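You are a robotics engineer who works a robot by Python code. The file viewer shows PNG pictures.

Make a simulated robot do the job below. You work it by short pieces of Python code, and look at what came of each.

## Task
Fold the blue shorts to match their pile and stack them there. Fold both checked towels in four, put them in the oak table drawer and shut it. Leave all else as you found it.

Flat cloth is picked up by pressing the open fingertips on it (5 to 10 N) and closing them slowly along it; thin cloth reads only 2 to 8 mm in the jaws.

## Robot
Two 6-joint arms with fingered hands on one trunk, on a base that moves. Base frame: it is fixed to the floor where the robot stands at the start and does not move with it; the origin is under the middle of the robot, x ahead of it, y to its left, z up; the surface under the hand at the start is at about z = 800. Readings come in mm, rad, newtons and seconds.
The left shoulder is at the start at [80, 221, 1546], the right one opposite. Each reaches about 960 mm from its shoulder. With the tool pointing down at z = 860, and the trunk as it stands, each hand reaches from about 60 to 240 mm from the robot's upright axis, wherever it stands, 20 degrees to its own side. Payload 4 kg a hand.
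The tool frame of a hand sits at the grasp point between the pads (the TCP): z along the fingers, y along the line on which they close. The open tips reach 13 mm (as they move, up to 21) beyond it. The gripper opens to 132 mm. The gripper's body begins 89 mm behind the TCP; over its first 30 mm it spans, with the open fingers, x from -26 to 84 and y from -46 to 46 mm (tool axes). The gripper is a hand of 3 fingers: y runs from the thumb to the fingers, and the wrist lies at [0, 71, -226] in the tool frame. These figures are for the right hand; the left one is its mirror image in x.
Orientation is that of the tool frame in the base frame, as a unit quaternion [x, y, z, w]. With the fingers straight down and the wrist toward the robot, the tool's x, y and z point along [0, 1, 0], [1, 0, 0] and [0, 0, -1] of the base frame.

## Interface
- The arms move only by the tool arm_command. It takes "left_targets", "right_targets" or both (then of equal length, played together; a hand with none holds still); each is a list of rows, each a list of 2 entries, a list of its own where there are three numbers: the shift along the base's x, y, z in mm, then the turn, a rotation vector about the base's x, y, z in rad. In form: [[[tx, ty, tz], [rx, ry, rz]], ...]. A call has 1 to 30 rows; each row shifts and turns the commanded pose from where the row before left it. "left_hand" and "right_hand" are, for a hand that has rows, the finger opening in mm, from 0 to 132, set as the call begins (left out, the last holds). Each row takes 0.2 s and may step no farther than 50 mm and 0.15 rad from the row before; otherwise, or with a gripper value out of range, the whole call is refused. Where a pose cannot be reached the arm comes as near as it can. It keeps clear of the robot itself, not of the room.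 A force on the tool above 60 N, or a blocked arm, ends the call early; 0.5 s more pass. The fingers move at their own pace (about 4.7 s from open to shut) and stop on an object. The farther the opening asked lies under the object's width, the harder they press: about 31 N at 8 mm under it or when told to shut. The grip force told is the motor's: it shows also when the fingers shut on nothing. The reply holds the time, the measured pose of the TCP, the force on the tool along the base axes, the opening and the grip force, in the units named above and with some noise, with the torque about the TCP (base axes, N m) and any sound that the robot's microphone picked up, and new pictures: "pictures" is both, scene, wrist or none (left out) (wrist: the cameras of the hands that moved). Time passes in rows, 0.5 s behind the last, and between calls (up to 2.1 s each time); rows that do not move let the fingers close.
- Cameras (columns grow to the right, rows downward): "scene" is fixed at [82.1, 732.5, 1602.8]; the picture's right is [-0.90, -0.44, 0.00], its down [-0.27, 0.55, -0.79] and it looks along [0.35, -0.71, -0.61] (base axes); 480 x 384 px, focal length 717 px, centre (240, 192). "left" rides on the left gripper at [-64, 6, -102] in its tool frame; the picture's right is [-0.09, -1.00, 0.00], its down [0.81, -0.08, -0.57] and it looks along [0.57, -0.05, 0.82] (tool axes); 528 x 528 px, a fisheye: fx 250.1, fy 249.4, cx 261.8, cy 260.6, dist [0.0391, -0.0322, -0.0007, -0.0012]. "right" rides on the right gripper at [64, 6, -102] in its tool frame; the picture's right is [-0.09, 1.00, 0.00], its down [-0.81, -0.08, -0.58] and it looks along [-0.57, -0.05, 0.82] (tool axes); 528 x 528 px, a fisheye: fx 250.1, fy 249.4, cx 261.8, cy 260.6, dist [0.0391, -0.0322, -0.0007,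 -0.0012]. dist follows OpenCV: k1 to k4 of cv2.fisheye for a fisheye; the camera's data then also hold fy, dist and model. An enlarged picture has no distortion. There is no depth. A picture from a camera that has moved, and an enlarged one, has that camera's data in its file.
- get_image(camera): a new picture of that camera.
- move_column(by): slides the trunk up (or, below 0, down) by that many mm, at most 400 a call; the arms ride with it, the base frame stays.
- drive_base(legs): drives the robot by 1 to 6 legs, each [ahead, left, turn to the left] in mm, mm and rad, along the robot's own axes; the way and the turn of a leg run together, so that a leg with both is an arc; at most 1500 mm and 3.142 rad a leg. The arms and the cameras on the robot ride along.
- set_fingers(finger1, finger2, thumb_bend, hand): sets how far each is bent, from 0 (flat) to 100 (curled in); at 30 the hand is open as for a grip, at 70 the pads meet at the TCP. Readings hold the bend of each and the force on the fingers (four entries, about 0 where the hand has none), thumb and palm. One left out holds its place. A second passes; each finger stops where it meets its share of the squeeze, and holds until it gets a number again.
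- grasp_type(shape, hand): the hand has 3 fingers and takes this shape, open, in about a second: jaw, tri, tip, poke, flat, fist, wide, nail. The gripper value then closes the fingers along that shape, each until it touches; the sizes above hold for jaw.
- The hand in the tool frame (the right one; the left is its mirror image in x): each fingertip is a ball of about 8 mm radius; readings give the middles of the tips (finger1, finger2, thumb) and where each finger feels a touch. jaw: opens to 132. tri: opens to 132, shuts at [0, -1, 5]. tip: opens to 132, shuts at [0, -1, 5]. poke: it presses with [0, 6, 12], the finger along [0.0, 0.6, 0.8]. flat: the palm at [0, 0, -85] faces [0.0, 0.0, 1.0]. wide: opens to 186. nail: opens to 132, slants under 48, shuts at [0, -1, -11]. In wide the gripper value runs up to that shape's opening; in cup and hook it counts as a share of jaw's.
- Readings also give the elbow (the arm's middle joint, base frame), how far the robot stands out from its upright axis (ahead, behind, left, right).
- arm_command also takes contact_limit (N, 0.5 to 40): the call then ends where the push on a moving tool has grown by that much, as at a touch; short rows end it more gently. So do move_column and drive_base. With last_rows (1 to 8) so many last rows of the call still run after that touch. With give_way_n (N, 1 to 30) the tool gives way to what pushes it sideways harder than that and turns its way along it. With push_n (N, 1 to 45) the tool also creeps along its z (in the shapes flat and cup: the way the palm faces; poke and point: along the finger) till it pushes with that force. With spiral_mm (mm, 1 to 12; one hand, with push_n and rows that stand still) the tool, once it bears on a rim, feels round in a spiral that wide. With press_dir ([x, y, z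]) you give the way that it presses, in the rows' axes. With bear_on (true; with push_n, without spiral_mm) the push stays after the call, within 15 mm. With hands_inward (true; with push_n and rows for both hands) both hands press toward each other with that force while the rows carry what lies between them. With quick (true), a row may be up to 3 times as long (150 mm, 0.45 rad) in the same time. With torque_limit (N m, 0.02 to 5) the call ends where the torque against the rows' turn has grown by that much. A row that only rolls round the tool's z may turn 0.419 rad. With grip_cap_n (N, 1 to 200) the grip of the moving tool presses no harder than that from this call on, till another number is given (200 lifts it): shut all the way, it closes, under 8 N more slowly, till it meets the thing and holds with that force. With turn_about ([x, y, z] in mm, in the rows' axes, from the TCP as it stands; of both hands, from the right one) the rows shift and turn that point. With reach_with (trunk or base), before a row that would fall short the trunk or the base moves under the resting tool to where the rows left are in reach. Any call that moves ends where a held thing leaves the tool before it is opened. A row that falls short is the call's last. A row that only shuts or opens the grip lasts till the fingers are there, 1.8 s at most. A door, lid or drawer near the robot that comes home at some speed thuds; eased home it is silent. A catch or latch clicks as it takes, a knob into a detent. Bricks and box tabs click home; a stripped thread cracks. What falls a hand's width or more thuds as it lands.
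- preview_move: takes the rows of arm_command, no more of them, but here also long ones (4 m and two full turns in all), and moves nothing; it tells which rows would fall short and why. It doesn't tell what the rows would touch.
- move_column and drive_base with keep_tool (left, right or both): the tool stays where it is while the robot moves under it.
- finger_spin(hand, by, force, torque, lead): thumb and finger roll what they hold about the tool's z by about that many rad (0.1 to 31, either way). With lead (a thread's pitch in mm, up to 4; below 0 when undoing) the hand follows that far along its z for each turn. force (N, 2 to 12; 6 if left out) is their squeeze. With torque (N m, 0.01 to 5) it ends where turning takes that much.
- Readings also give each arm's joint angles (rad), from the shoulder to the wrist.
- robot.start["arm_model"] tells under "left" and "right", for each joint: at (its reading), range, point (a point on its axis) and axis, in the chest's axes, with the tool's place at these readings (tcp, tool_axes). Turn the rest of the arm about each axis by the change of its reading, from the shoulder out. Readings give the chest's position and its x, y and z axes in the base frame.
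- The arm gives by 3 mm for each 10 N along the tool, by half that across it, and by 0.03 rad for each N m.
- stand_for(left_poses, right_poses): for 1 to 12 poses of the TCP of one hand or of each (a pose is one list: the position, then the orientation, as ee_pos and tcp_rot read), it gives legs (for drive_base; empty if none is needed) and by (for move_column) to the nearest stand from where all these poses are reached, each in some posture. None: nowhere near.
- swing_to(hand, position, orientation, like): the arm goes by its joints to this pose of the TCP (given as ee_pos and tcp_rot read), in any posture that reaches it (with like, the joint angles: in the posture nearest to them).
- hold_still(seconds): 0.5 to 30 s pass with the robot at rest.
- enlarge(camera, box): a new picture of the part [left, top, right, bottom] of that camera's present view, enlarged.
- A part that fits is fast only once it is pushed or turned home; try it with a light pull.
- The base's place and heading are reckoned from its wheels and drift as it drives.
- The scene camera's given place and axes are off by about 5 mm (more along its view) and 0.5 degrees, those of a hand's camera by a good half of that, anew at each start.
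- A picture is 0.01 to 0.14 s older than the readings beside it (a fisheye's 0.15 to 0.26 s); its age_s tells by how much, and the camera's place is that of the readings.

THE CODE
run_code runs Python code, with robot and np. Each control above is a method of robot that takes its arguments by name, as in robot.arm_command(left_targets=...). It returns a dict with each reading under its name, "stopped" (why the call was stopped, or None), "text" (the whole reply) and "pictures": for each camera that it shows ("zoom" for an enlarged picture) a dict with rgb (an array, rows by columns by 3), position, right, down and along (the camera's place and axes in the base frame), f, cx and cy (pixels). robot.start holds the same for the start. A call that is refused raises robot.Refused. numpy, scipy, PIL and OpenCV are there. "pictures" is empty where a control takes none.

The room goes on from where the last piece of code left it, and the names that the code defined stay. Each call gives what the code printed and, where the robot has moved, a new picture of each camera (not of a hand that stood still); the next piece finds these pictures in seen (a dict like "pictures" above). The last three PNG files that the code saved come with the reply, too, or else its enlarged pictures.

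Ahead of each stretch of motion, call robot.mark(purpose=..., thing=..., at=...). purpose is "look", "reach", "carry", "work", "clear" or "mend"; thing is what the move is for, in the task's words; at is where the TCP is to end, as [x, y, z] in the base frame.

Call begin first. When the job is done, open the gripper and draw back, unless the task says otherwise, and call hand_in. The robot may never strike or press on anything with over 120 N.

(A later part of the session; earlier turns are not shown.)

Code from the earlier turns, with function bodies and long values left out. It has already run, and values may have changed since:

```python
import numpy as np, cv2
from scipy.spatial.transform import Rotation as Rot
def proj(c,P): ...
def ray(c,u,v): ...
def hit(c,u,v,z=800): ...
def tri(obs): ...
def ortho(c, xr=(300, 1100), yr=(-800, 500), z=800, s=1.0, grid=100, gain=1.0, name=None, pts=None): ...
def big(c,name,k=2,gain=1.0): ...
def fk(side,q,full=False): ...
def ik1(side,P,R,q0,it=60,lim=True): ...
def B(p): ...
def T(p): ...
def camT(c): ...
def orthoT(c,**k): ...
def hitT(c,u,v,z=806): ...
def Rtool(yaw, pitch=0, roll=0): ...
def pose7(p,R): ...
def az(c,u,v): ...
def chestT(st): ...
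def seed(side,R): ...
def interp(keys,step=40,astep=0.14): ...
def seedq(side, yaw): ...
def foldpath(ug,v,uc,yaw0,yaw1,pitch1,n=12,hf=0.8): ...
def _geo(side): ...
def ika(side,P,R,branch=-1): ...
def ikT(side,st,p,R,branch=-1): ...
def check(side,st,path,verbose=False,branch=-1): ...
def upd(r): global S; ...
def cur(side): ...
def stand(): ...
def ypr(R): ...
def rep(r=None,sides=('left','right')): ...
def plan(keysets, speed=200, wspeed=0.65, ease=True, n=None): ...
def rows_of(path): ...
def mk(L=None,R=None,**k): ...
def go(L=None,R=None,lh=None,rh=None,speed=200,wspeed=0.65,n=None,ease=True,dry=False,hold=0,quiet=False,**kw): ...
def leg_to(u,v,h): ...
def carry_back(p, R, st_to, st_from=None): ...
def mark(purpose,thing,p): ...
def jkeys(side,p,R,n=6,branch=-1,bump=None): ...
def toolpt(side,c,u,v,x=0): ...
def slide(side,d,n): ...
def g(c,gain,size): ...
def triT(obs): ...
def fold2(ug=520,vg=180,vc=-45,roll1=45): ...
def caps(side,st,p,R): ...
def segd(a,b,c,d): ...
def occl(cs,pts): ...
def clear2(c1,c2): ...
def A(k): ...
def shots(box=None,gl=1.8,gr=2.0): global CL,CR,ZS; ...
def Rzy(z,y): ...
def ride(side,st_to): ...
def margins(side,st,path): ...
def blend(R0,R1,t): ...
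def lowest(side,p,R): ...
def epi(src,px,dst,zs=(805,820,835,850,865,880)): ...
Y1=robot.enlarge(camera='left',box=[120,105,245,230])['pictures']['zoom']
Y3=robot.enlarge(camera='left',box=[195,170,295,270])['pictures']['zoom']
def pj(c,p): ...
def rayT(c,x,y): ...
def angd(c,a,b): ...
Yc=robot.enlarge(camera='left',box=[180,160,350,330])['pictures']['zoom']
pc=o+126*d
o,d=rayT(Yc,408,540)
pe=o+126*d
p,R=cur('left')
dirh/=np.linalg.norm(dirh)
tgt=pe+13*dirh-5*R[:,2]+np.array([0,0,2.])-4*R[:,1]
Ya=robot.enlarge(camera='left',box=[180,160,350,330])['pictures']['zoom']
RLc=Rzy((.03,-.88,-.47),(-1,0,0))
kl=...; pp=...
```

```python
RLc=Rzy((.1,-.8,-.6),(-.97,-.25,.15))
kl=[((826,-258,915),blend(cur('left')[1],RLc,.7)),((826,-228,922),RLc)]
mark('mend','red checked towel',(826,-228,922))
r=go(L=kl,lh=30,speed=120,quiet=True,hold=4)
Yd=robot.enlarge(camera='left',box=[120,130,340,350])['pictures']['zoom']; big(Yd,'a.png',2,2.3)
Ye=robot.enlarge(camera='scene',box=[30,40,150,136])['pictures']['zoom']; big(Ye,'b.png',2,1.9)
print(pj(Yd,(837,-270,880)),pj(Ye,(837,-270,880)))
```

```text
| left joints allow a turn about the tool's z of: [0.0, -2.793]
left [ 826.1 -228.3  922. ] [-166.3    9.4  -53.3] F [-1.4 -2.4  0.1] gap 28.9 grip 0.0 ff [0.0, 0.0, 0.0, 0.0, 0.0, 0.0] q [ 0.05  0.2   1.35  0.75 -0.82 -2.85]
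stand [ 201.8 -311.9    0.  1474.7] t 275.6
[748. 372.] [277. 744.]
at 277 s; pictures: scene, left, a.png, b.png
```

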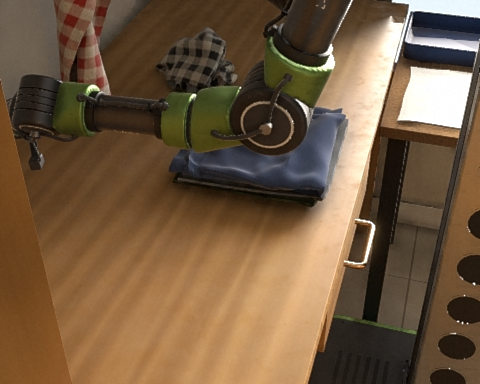

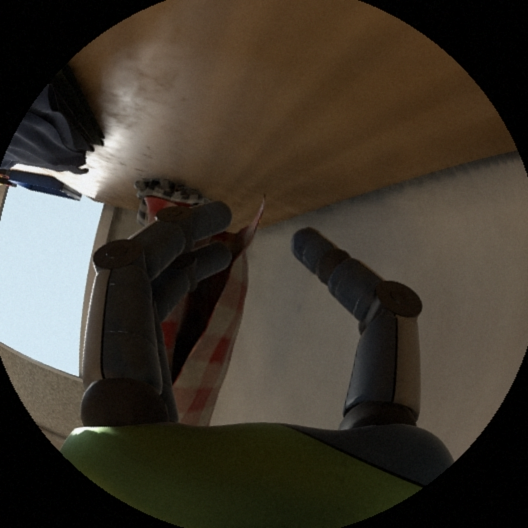

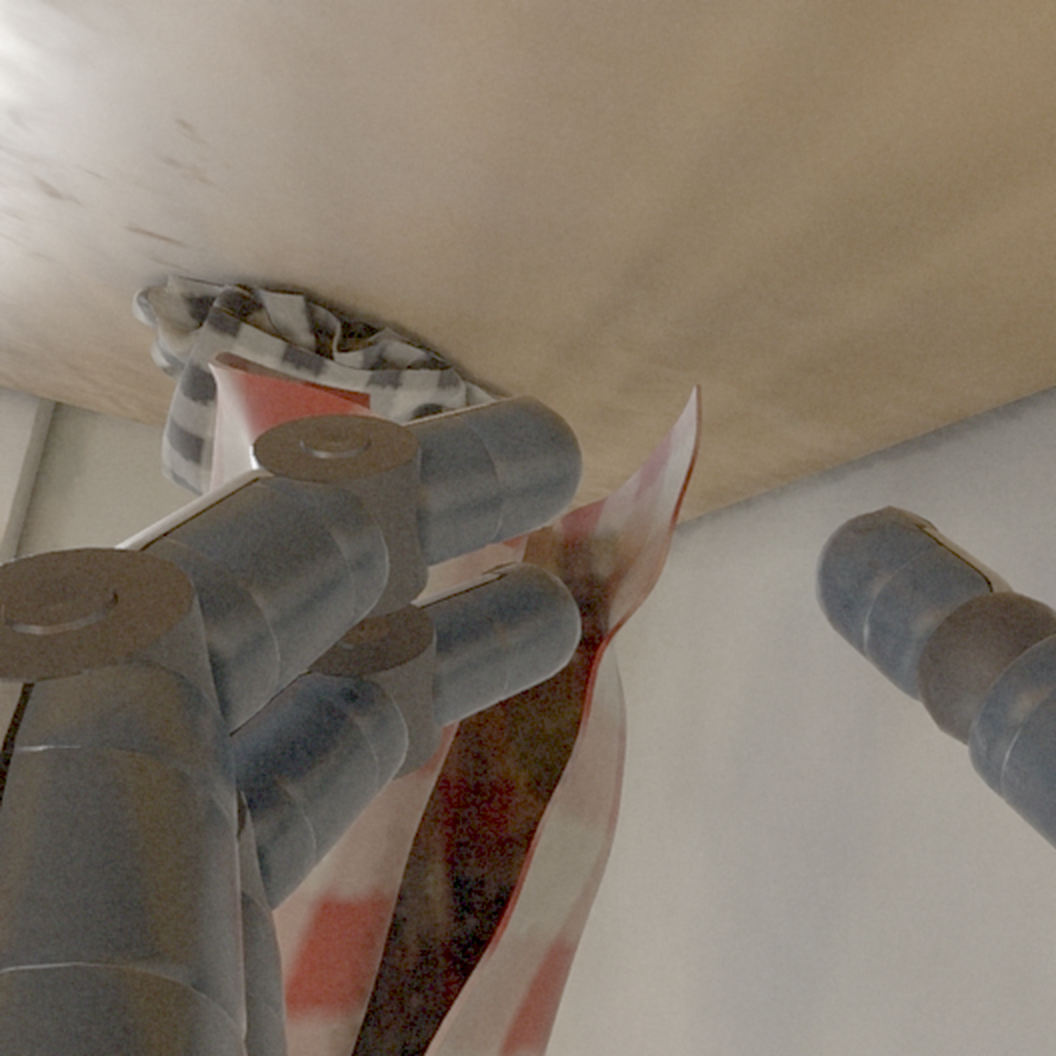

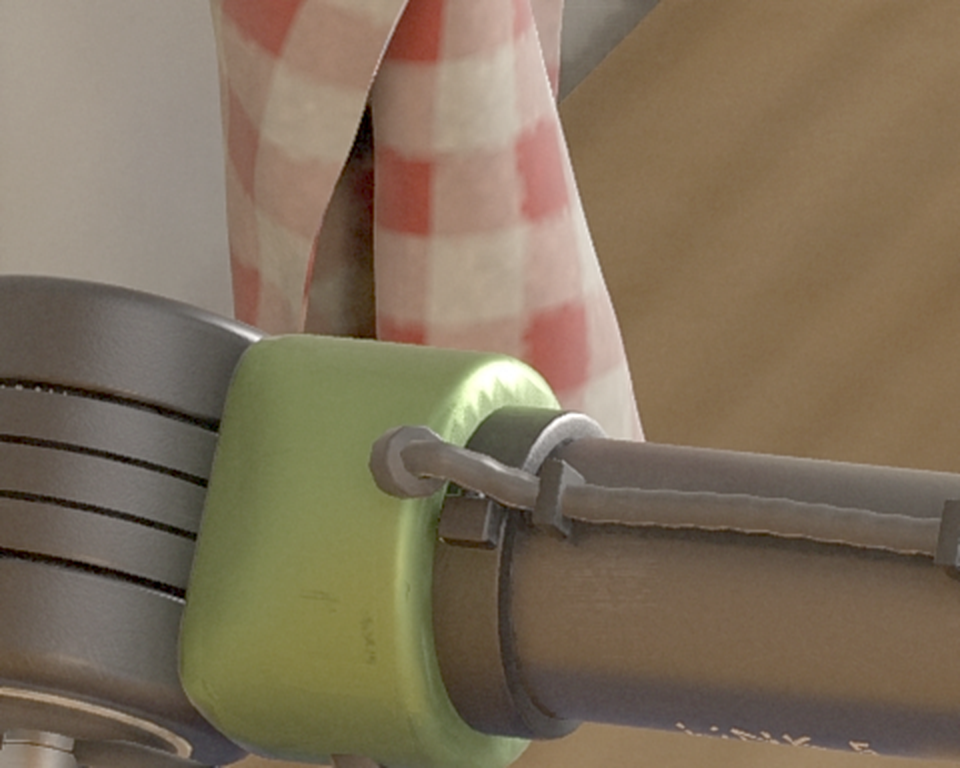

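```python
Yf=robot.enlarge(camera='left',box=[215,180,295,260])['pictures']['zoom']; big(Yf,'a.png',2,2.3)
print('b1',triT([(Y1,923/2,822/2),(Yd,697/2,386/2)]),triT([(Y3,588/2,213/2),(Yd,697/2,386/2)]))
print('b2',triT([(Y1,770/2,628/2),(Yd,368/2,393/2)]),'roll tip',triT([(Y1,722/2,287/2),(Yd,212/2,363/2)]))
print('cam',T(Yf['position']).round())
```

```text
b1 (array([ 823.7, -247.3,  891.6]), array([0.4, 0.4])) (array([ 827.2, -259.7,  885.3]), array([2.7, 2.7]))
b2 (array([ 783.4, -246.2,  911.2]), array([5., 5.])) roll tip (array([ 753.9, -291.2,  900.4]), array([0.4, 0.4]))
cam [ 793. -112.  933.]
at 278 s; pictures: a.png
```

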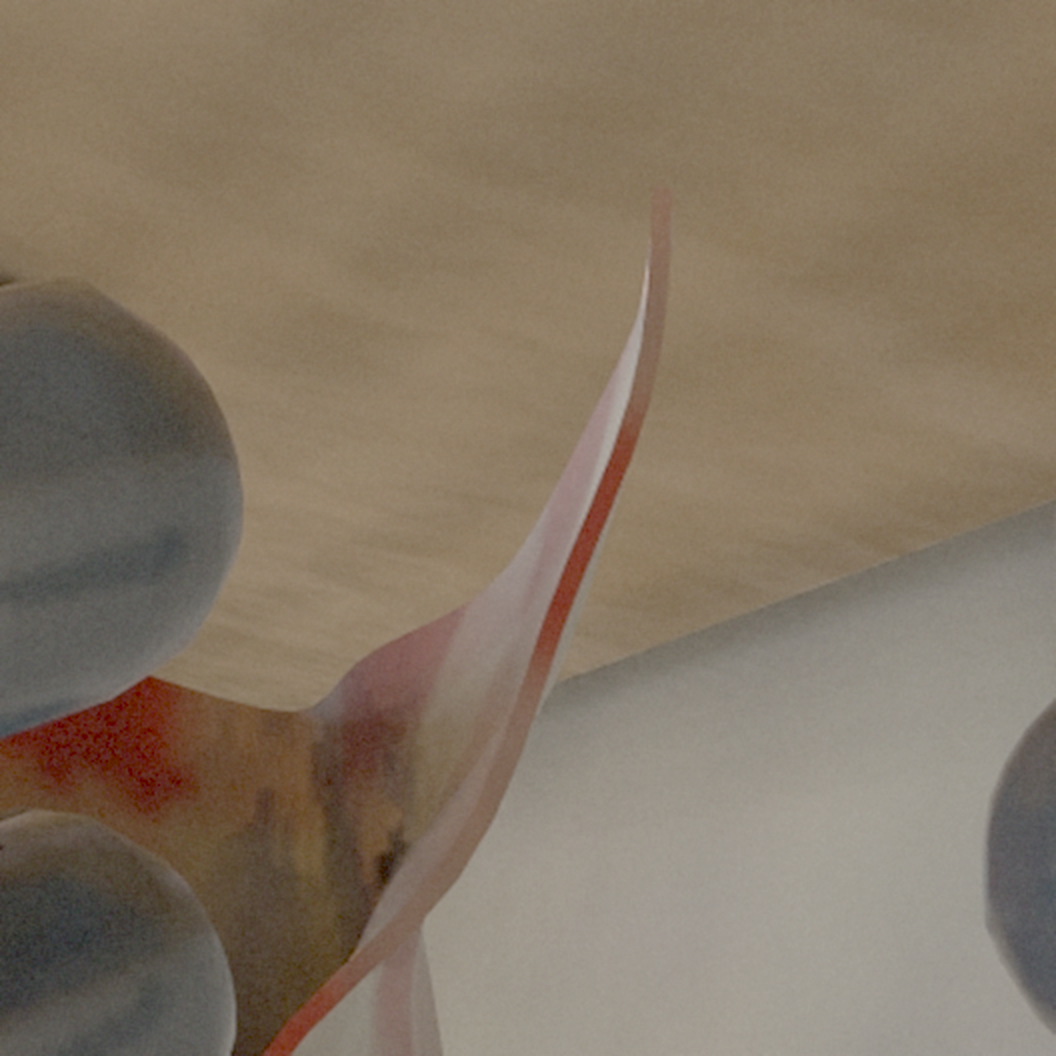

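```python
def dist_by_size(c,a,b,L=28.0): return L/angd(c,a,b)
dd=dist_by_size(Yf,(660,187),(535,680)); o,d=rayT(Yf,660,187); print(dd,(o+dd*d).round())
p,R=cur('right'); R2=Rot.from_euler('z',28,degrees=True).as_matrix()@R
kr=[(p+[27,-28,0],R2)]
pp=mk(None,kr,speed=100,wspeed=0.45); print(check('right',stand(),pp['right']))
assert margins('right',stand(),pp['right'])[0]>0.1
mark('work','red checked towel',p+[27,-28,0])
r=go(R=kr,speed=100,wspeed=0.45,quiet=True,hold=3)
```

```text
180.68229063859314 [ 833. -279.  878.]
D 333..370 margin 0.17 (j3@6) jump 0.15 elz 1151 elu 434..462 elv -464..-391
  | right joints allow a turn about the tool's z of: [0.873, -0.698]
right [ 796.8 -333.6 1375.3] [147.2  50.4  43.1] F [-2.1 -0.5  2.4] gap 0.0 grip 31.2 ff [0.0, 0.0, 0.0, 0.0, 0.0, 0.0] q [-0.36  0.44  2.41 -0.28 -1.41 -2.27]
stand [ 201.8 -311.9    0.  1474.7] t 281.1
at 281 s; pictures: scene, right
```

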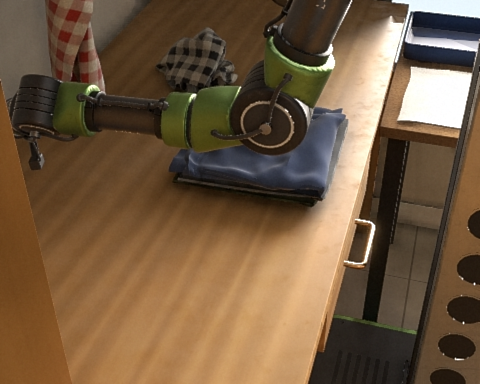

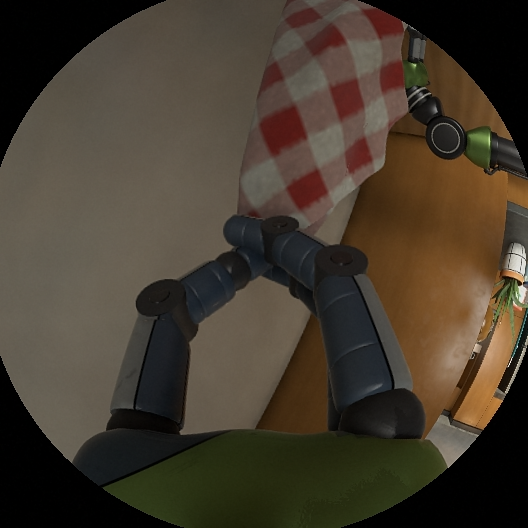

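```python
Yd=robot.enlarge(camera='left',box=[120,130,340,350])['pictures']['zoom']; big(Yd,'a.png',2,2.3)
Yf=robot.enlarge(camera='left',box=[205,165,315,275])['pictures']['zoom']; big(Yf,'b.png',2,2.3)
Ye=robot.enlarge(camera='scene',box=[30,20,150,116])['pictures']['zoom']; big(Ye,'c.png',2,1.9)
```

```text
at 282 s; pictures: a.png, b.png, c.png
```

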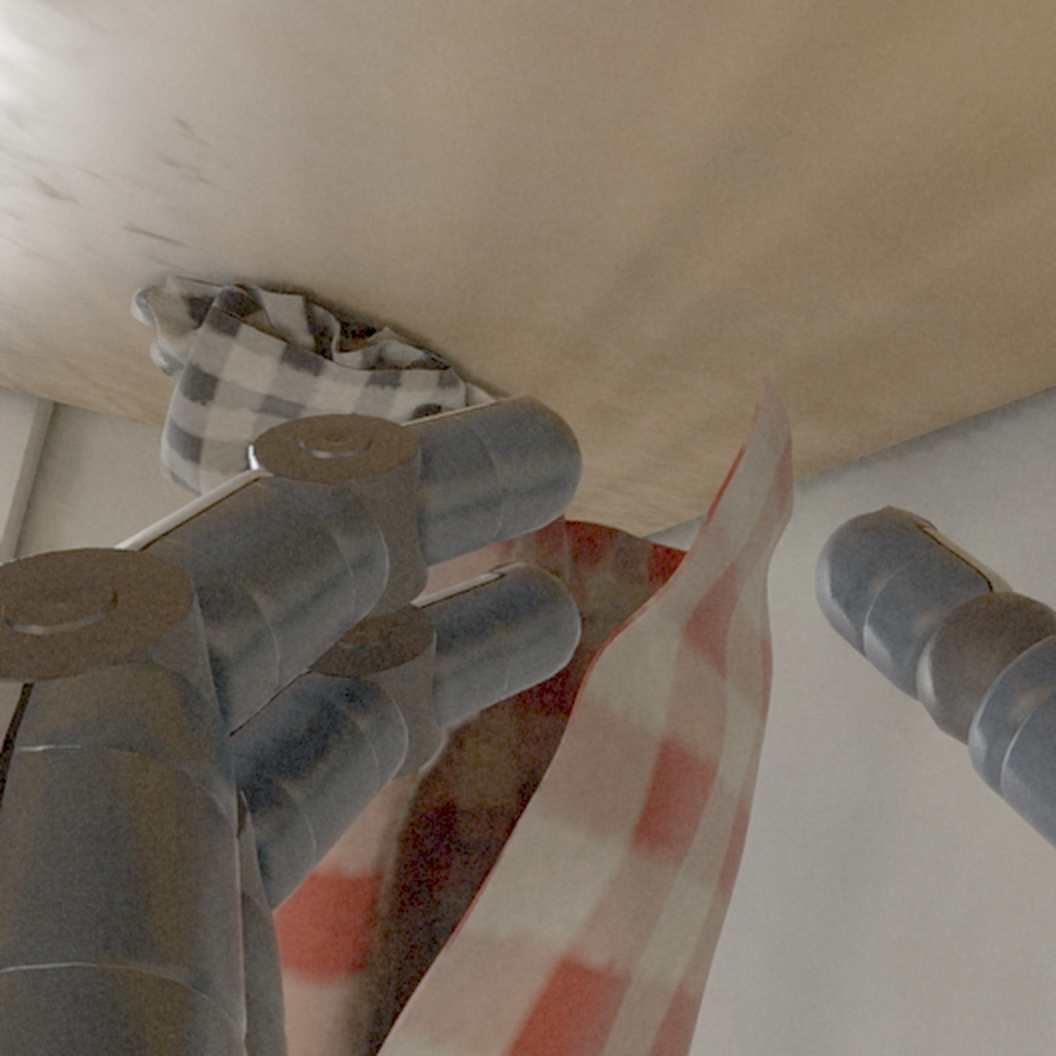

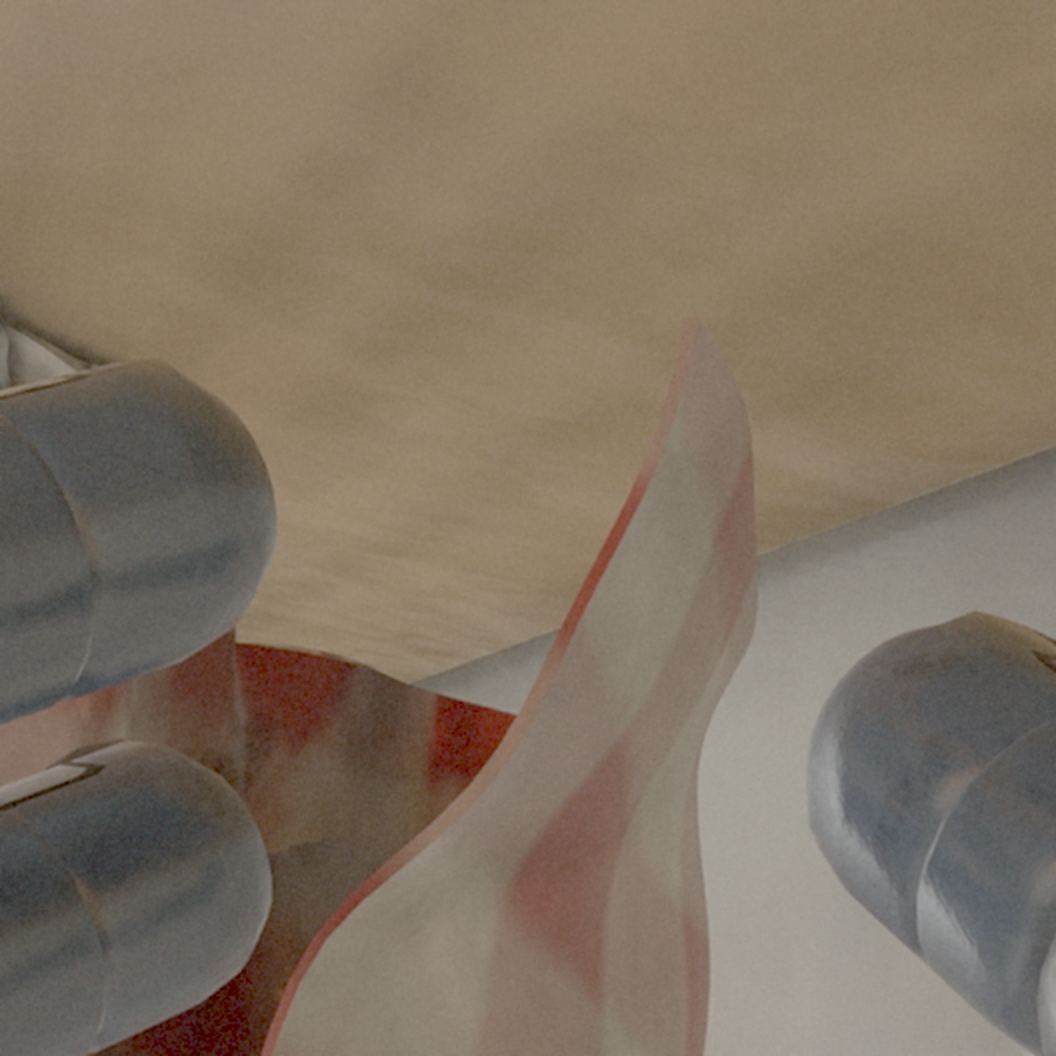

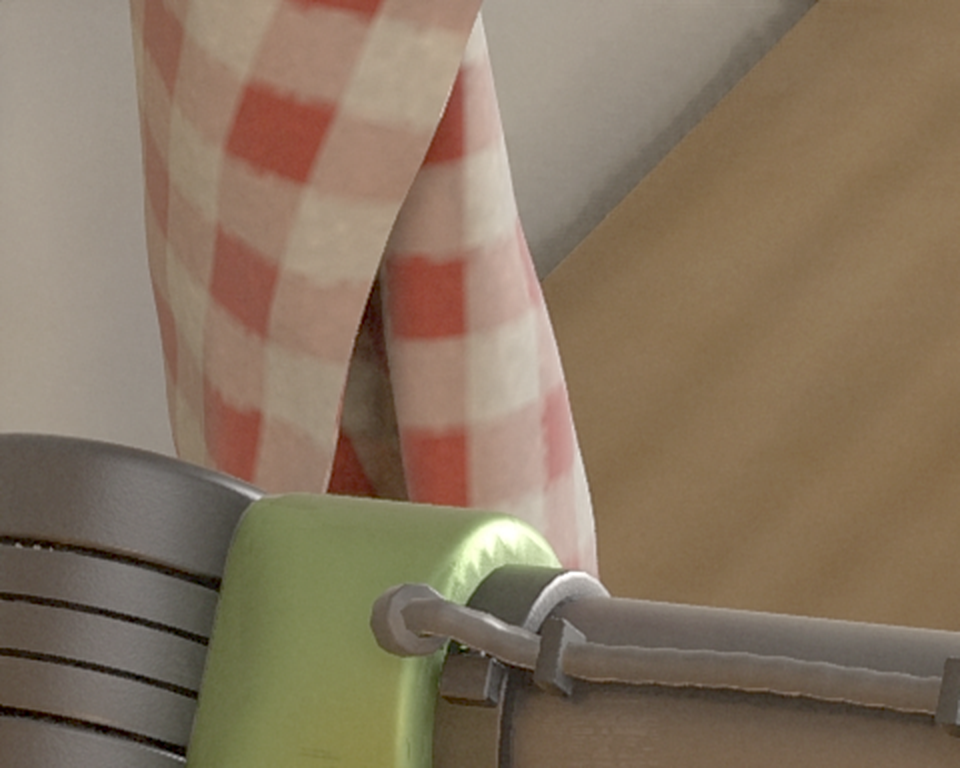

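```python
import inspect
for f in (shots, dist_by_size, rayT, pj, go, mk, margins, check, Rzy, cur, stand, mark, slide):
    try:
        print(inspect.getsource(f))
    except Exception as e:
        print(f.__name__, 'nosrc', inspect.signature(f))
print(cur('left'), cur('right'), stand())
```

```text
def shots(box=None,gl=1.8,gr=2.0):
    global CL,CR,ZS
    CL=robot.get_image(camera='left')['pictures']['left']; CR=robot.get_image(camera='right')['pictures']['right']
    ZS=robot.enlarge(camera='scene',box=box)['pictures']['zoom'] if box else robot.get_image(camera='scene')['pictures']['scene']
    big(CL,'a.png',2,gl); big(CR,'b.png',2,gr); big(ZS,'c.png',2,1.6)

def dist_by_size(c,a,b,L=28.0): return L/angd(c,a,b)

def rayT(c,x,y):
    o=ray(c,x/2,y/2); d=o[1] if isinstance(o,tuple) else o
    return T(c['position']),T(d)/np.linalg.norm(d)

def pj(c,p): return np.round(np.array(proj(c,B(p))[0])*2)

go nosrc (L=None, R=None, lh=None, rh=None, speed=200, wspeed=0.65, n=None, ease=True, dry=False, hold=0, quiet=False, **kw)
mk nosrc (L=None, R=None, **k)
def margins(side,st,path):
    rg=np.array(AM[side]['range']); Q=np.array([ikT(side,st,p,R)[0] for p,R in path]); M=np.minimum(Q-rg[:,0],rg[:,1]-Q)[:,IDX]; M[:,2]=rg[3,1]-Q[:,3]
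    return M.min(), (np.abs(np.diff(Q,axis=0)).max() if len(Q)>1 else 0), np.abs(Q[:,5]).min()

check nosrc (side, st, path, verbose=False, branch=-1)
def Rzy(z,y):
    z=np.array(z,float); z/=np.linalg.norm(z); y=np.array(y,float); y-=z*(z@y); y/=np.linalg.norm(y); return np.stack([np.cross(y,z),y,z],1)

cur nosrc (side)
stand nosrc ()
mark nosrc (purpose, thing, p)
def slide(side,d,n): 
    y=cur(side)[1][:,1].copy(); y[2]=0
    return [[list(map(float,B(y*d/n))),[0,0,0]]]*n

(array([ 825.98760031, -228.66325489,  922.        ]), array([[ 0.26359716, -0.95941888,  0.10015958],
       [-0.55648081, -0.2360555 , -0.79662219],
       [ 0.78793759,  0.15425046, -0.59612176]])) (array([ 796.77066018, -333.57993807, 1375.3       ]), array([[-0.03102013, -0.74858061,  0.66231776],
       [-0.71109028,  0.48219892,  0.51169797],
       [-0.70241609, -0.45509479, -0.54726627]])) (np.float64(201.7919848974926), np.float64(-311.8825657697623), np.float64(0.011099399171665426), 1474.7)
at 282 s; pictures: none, as the robot has not moved
```

```python
shots(None,2.0,2.2)
print(T(CL['position']), T(CR['position']))
```

```text
[ 792.60921427 -111.85223938  933.5       ] [ 723.43614415 -427.66659366 1382.8       ]
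at 282 s; pictures: a.png, b.png, c.png
```

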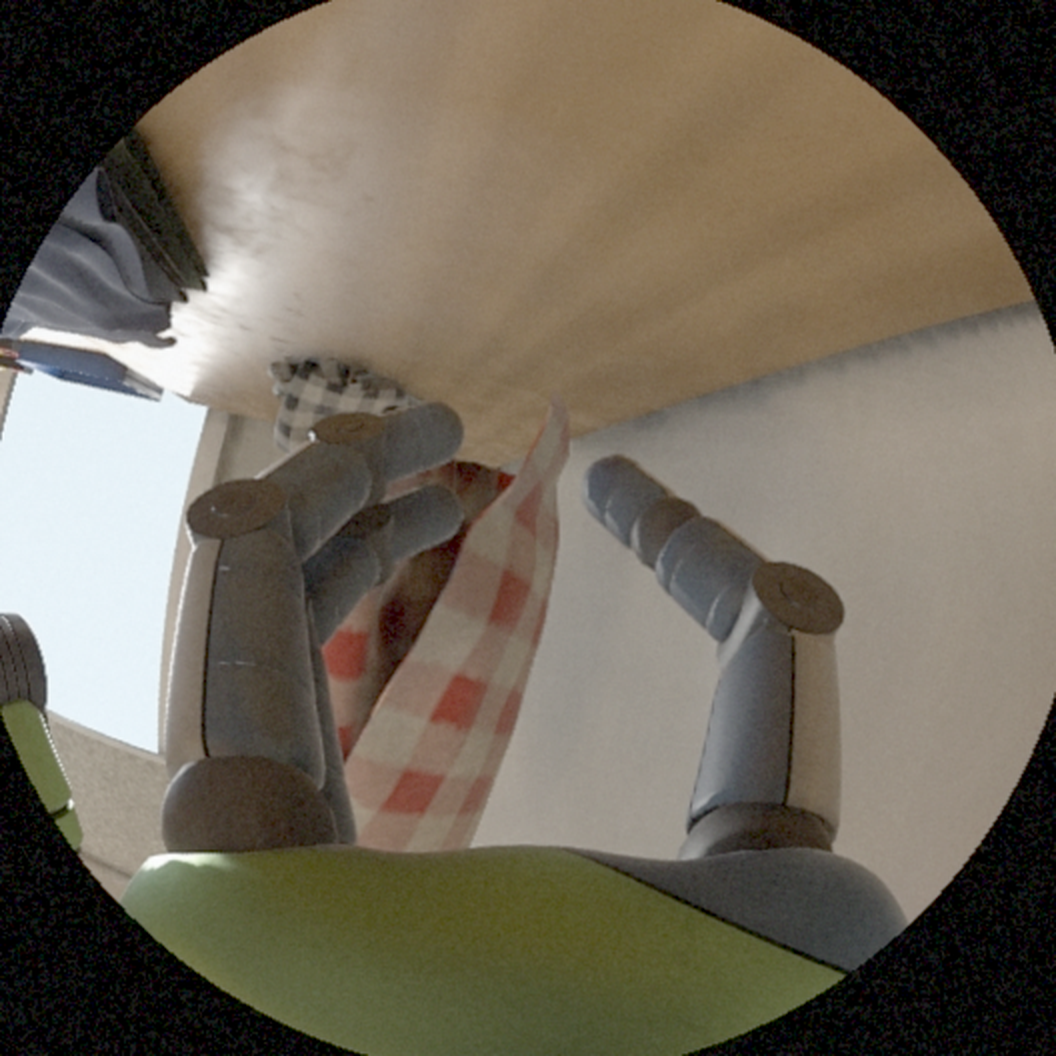

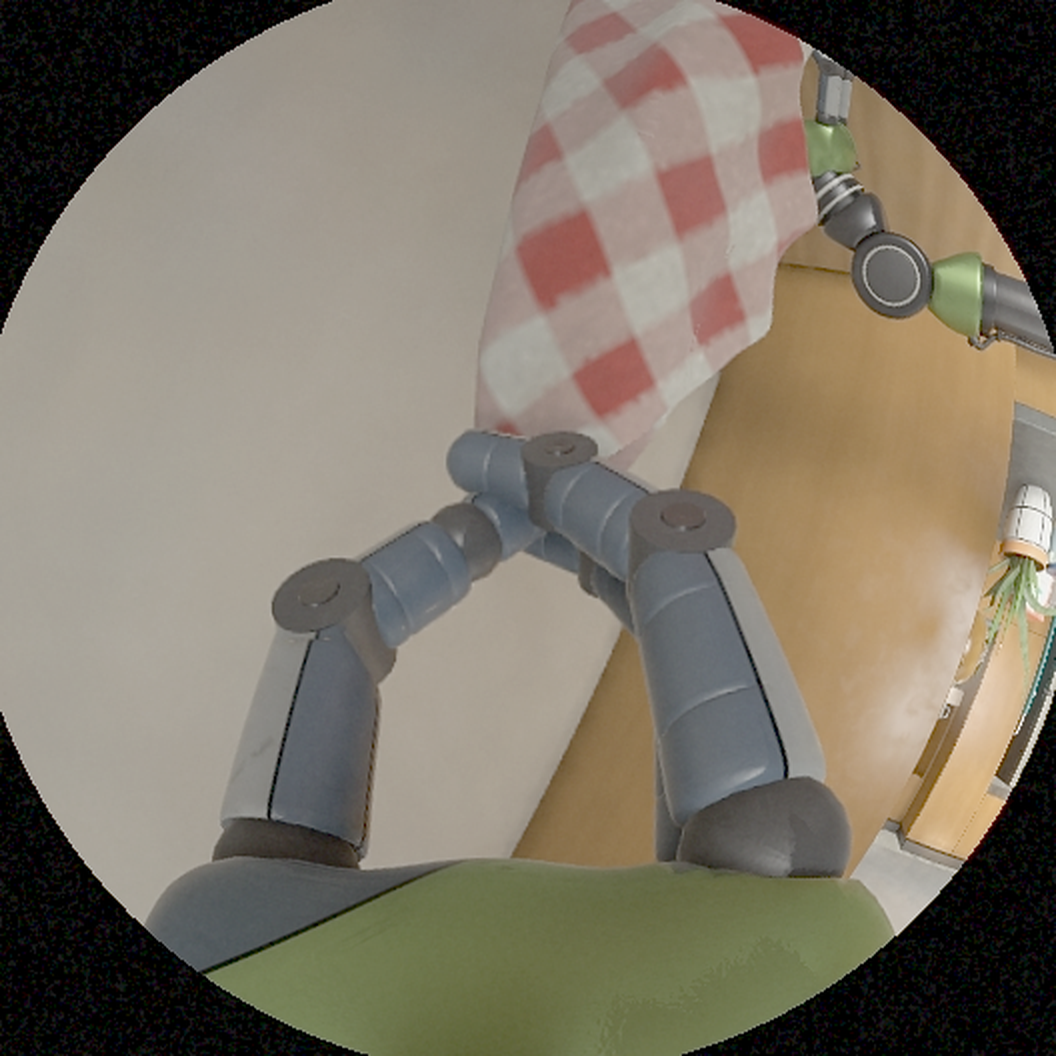

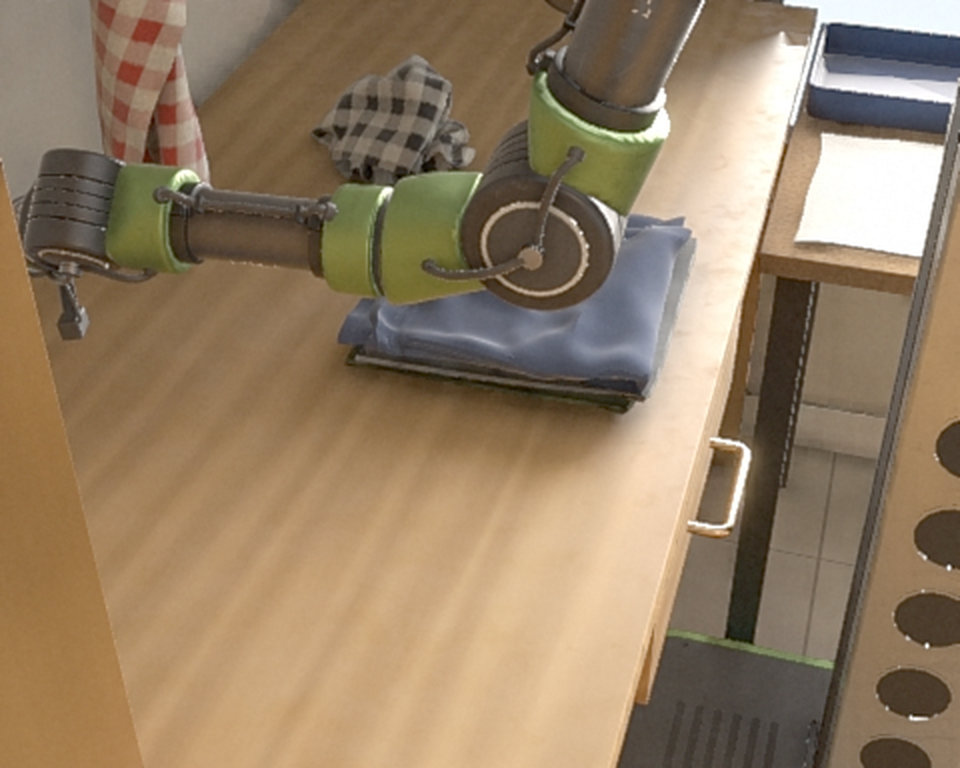

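```python
Y=robot.enlarge(camera='left',box=[190,170,330,310])['pictures']['zoom']
big(Y,'a.png',2,2.0)
print(Y['rgb'].shape, Yf['rgb'].shape)
d=dist_by_size(Yf,(693,320),(560,645)); o,r=rayT(Yf,693,320); print(d,o+r*d)
big(Yf,'b.png',2,2.0)
```

```text
(528, 528, 3) (528, 528, 3)
187.34782104975932 [ 843.77011448 -282.63043151  875.91026626]
at 282 s; pictures: a.png, b.png
```

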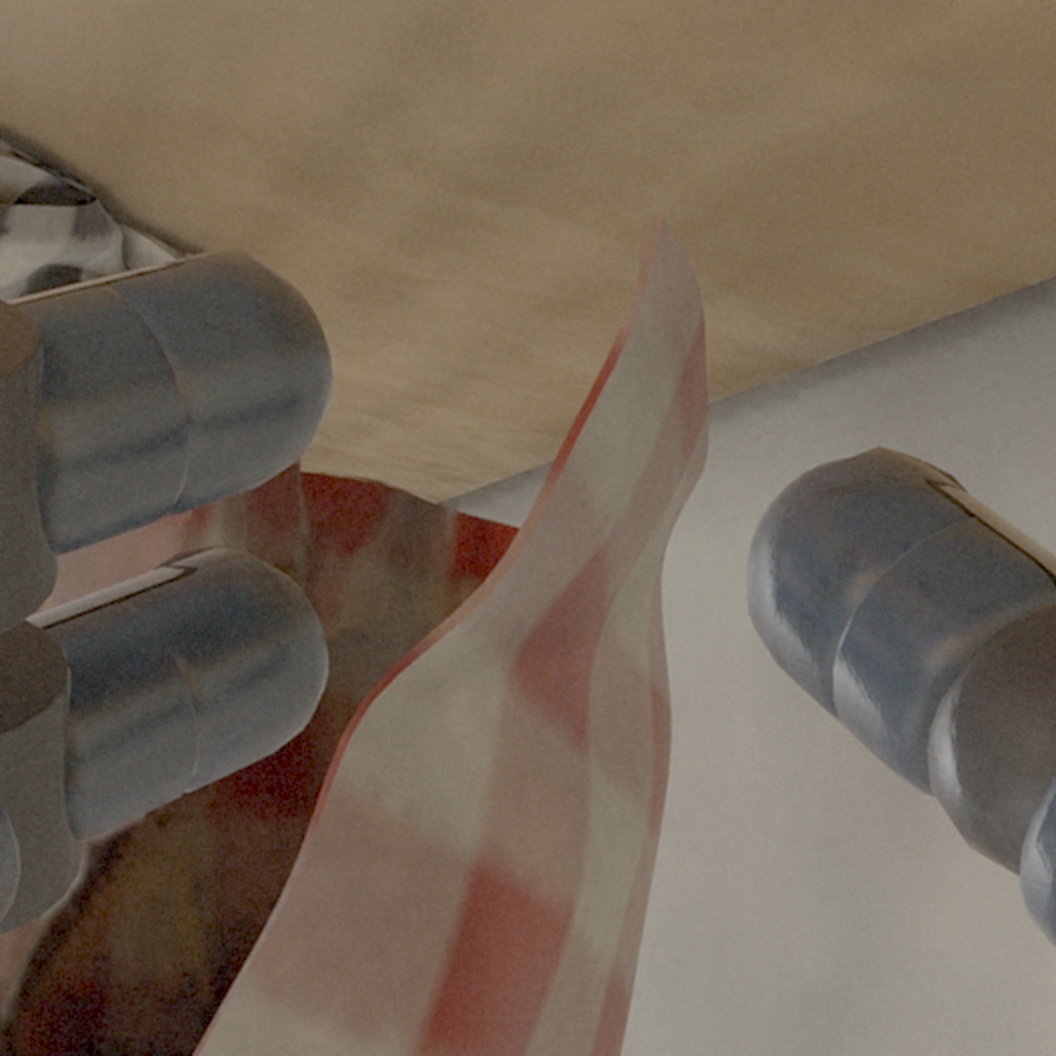

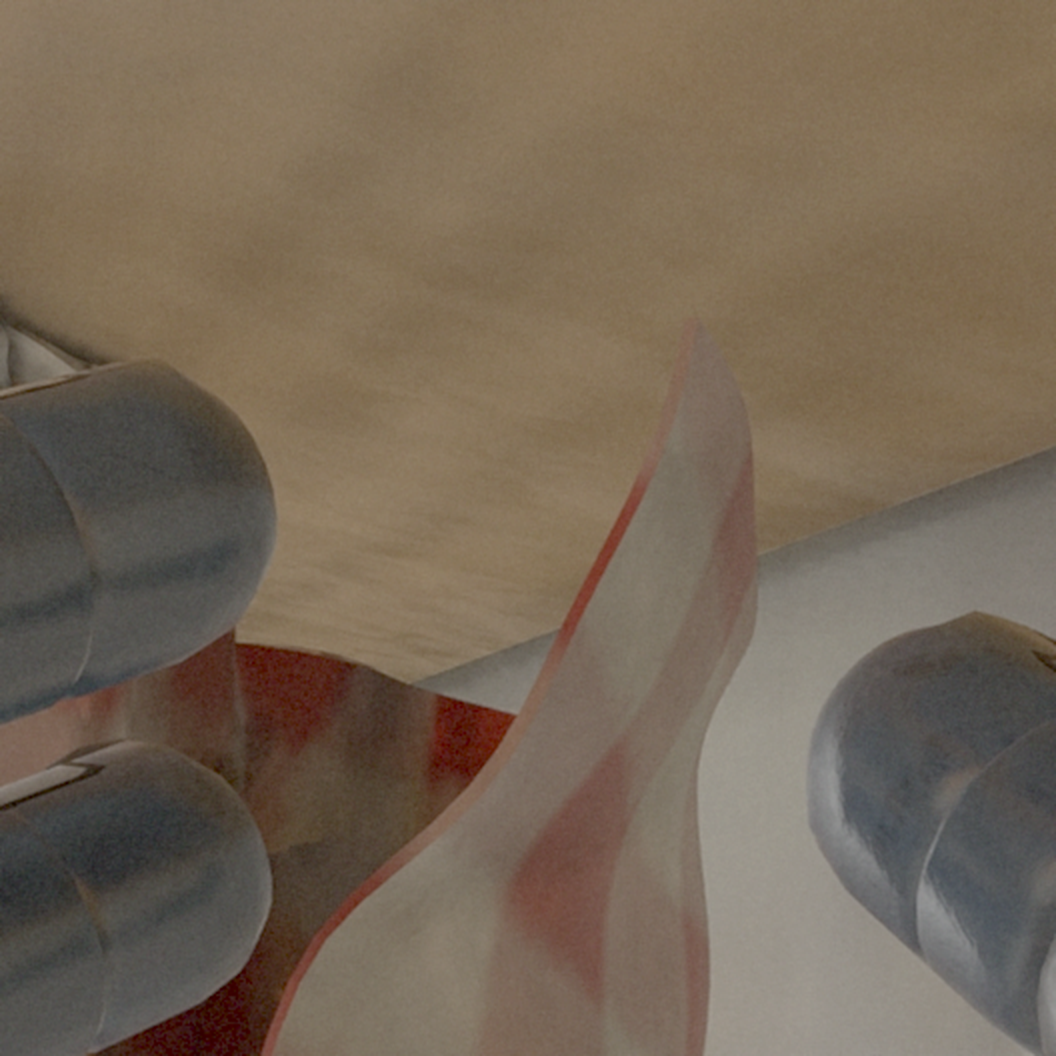

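```python
for px in [(693,320),(645,475),(560,645),(410,860),(270,1040)]:
    o,r=rayT(Yf,*px); print(px,np.round(o+r*185))
p=np.array([835,-258,909.])
pl=mk(L=[(p,RLc)],speed=80)
print(margins('left',stand(),pl[0] if isinstance(pl,tuple) else pl['left']))
```

```text
(693, 320) [ 843. -280.  877.]
(645, 475) [ 843. -284.  889.]
(560, 645) [ 841. -288.  903.]
(410, 860) [ 834. -292.  923.]
(270, 1040) [ 826. -294.  940.]
(np.float64(0.14673825860325618), np.float64(0.02731111922263718), np.float64(0.7413970274607765))
at 282 s; pictures: none, as the robot has not moved
```

```python
mark('reach','red checked towel',[846,-293,903])
r=go(L=[(np.array([836,-262,908.]),RLc)],speed=80)
Y2=robot.enlarge(camera='left',box=[190,170,330,310])['pictures']['zoom']
shots(None,2.0,2.2); big(Y2,'b.png',2,2.0)
```

```text
plan left 4 rows D 611..627 margin 0.15 (j6@0) jump 0.03 elz 1115 elu 395..408 elv -94..-85
  | left joints allow a turn about the tool's z of: [0.0, -2.443]
left [ 836.  -261.6  907.7] [-166.2    9.5  -53.2] F [-1.5 -1.5  0.3] gap 28.9 grip 0.1 ff [0.0, 0.1, 0.0, 0.0, 0.1, 0.0] q [-0.02  0.23  1.26  0.73 -0.74 -2.82]
stand [ 201.8 -311.9    0.  1474.7] t 282.9
at 283 s; pictures: scene, left, a.png, c.png, b.png
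```

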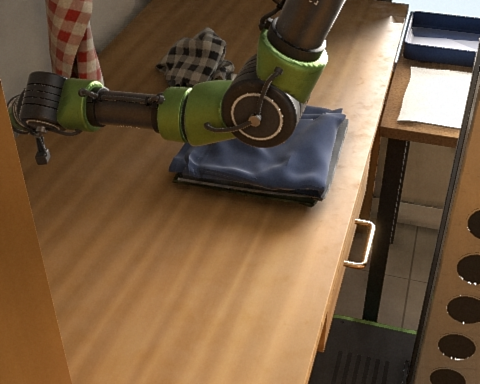

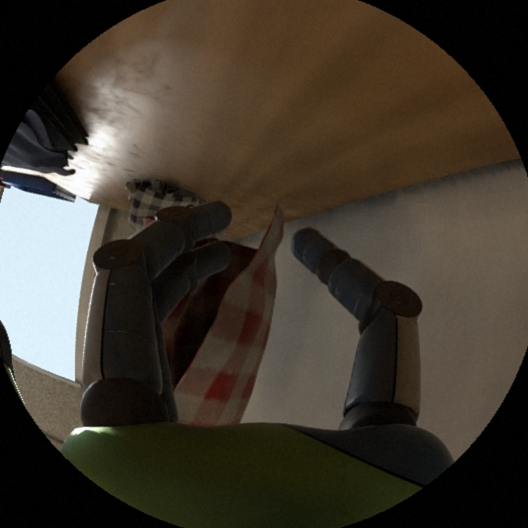

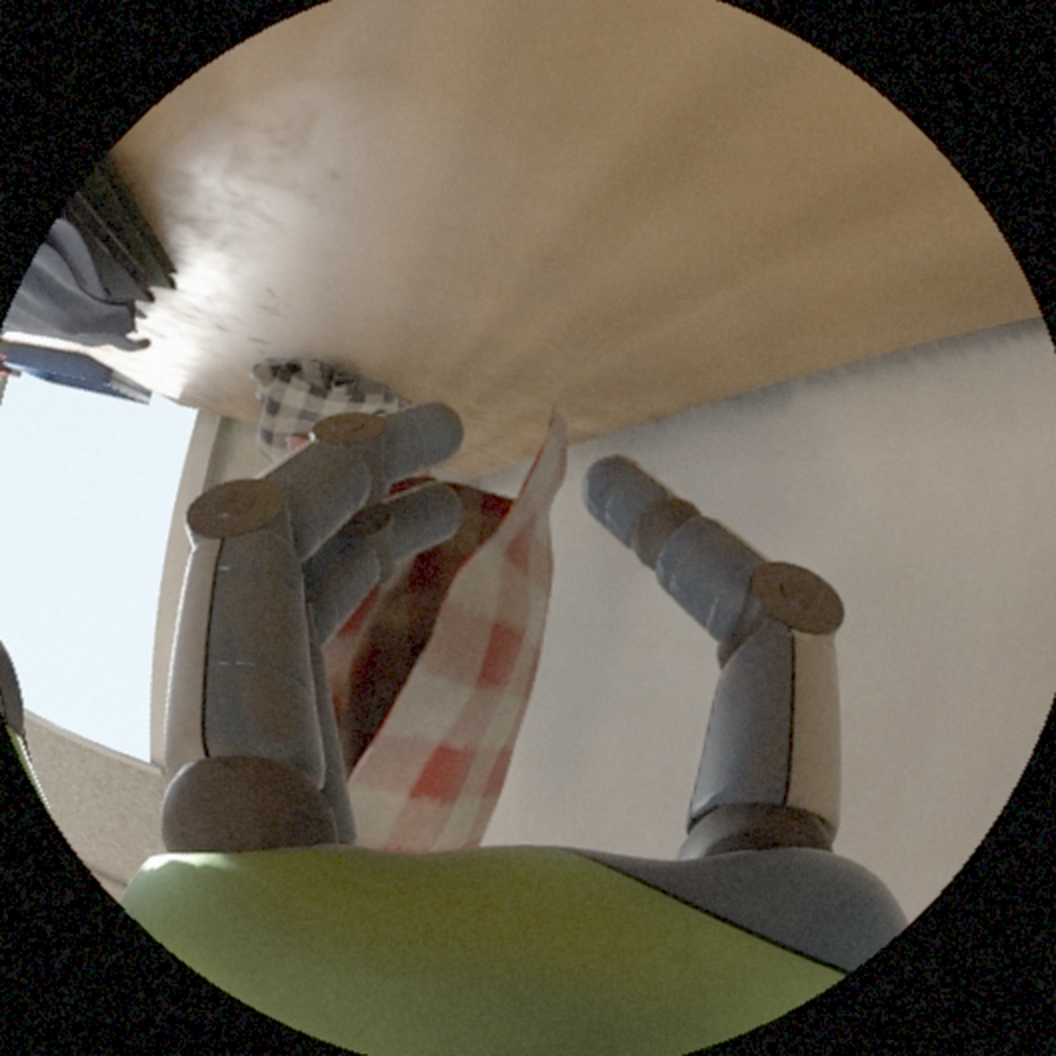

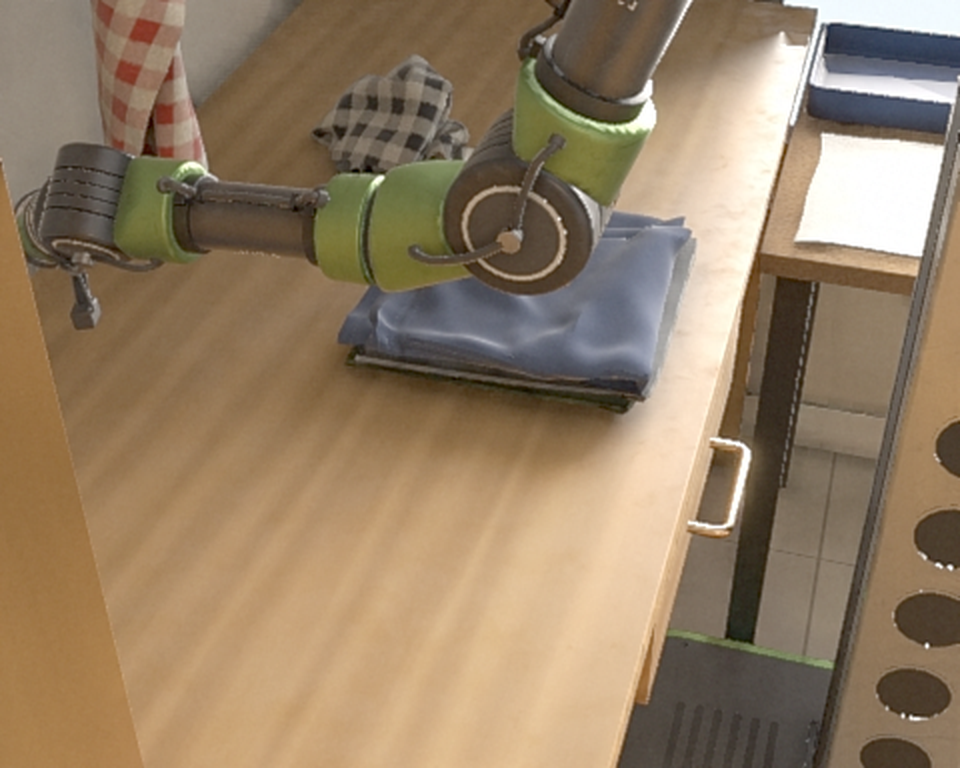

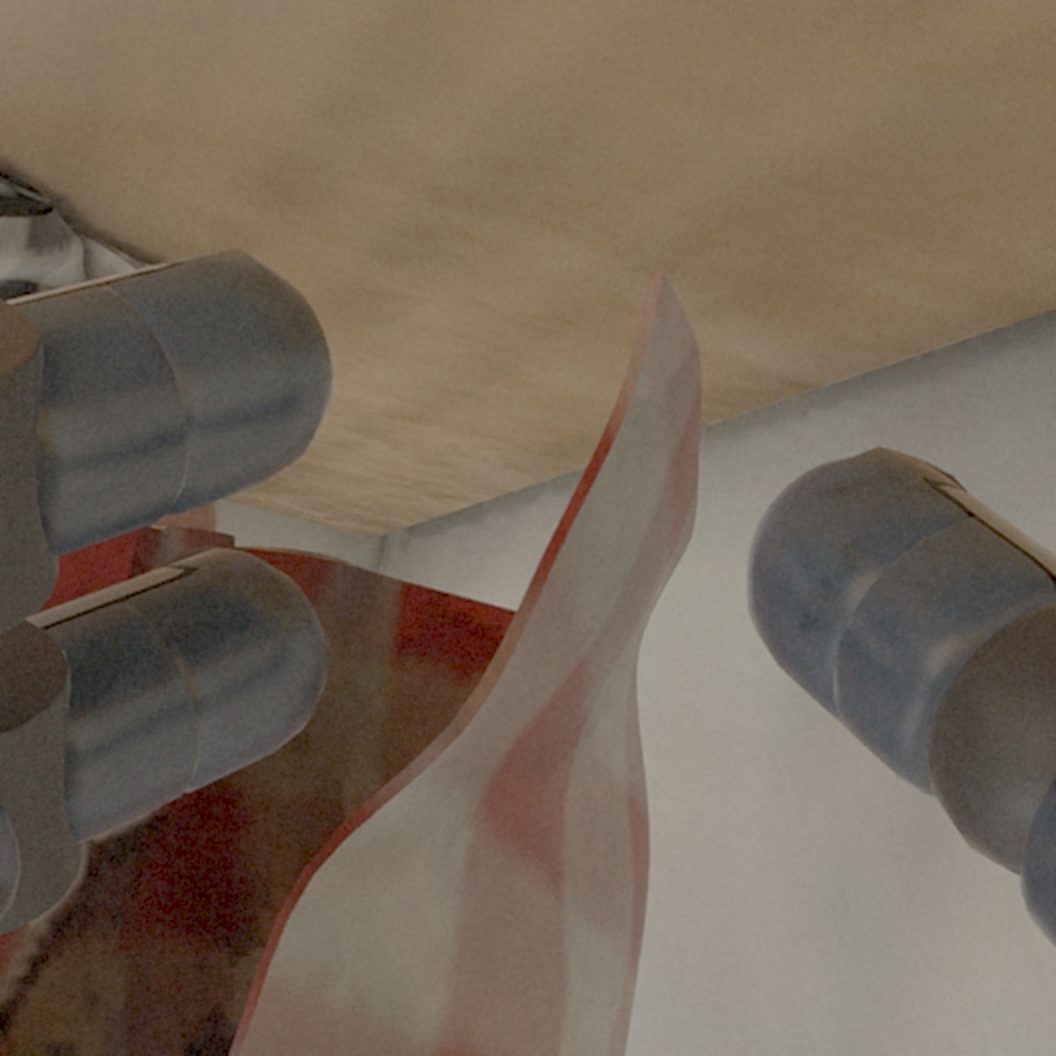

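```python
pairs={'tip':((660,217),(660,275)),'kink':((365,705),(305,872)),'redpt':((513,668),(482,812)),'rk':((705,460),(694,530)),'r1s':((622,340),(613,420)),'r1e':((548,470),(528,598))}
for k,(a,b) in pairs.items():
    print(k,triT([(Y,a[0]/2,a[1]/2),(Y2,b[0]/2,b[1]/2)]))
o1,_=rayT(Y,660,217); o2,r2=rayT(Y2,660,275); print(o1,o2,(o2-o1)@r2)
for k1,k2 in [('tip','kink'),('tip','redpt'),('rk','kink')]:
    a1=angd(Y,pairs[k1][0],pairs[k2][0]); a2=angd(Y2,pairs[k1][1],pairs[k2][1]); D=(o2-o1)@r2
    print(k1,k2,a1,a2,D/(a2/a1-1))
print(dist_by_size(Y2,(660,275),(528,598)))
```

```text
tip (array([ 822.2, -209.4,  900. ]), array([0.5, 0.5]))
kink (array([ 826.8, -281.8,  931.2]), array([1., 1.]))
redpt (array([ 840.8, -284.4,  923.8]), array([0.6, 0.6]))
rk (array([ 860.3, -300. ,  894.4]), array([0.9, 0.9]))
r1s (array([ 832.7, -246.3,  898. ]), array([0.5, 0.5]))
r1e (array([ 830.5, -249.4,  909.4]), array([0.9, 0.9]))
[ 792.60921427 -111.85223938  933.5       ] [ 802.51728915 -144.73855951  919.3       ] 36.949751709931235
tip kink 0.31600599064314927 0.3871223414630712 164.18647411594011
tip redpt 0.2619497436636584 0.31556424665371235 180.52910031914064
rk kink 0.23567919926673694 0.29112054954987215 157.07207439264565
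145.0902174676329
at 283 s; pictures: none, as the robot has not moved
```

```python
r=go(L=[(np.array([840,-280,905.]),RLc),(np.array([844,-293,904.]),RLc)],lh=35,speed=45)
Y3=robot.enlarge(camera='left',box=[190,170,330,310])['pictures']['zoom']
shots(None,2.0,2.2); big(Y3,'b.png',2,2.0)
```

```text
plan left 5 rows D 627..637 margin 0.17 (j6@0) jump 0.02 elz 1120 elu 408..418 elv -103..-94
  | left joints allow a turn about the tool's z of: [0.0, -2.269]
left [ 844.1 -292.8  904. ] [-166.2    9.   -53.3] F [-2.  -1.1 -0.2] gap 34.3 grip 0.1 ff [0.1, 0.1, 0.0, 0.1, 0.1, 0.0] q [-0.09  0.27  1.2   0.69 -0.68 -2.76]
stand [ 201.8 -311.9    0.  1474.7] t 284.5
at 285 s; pictures: scene, left, a.png, c.png, b.png
```

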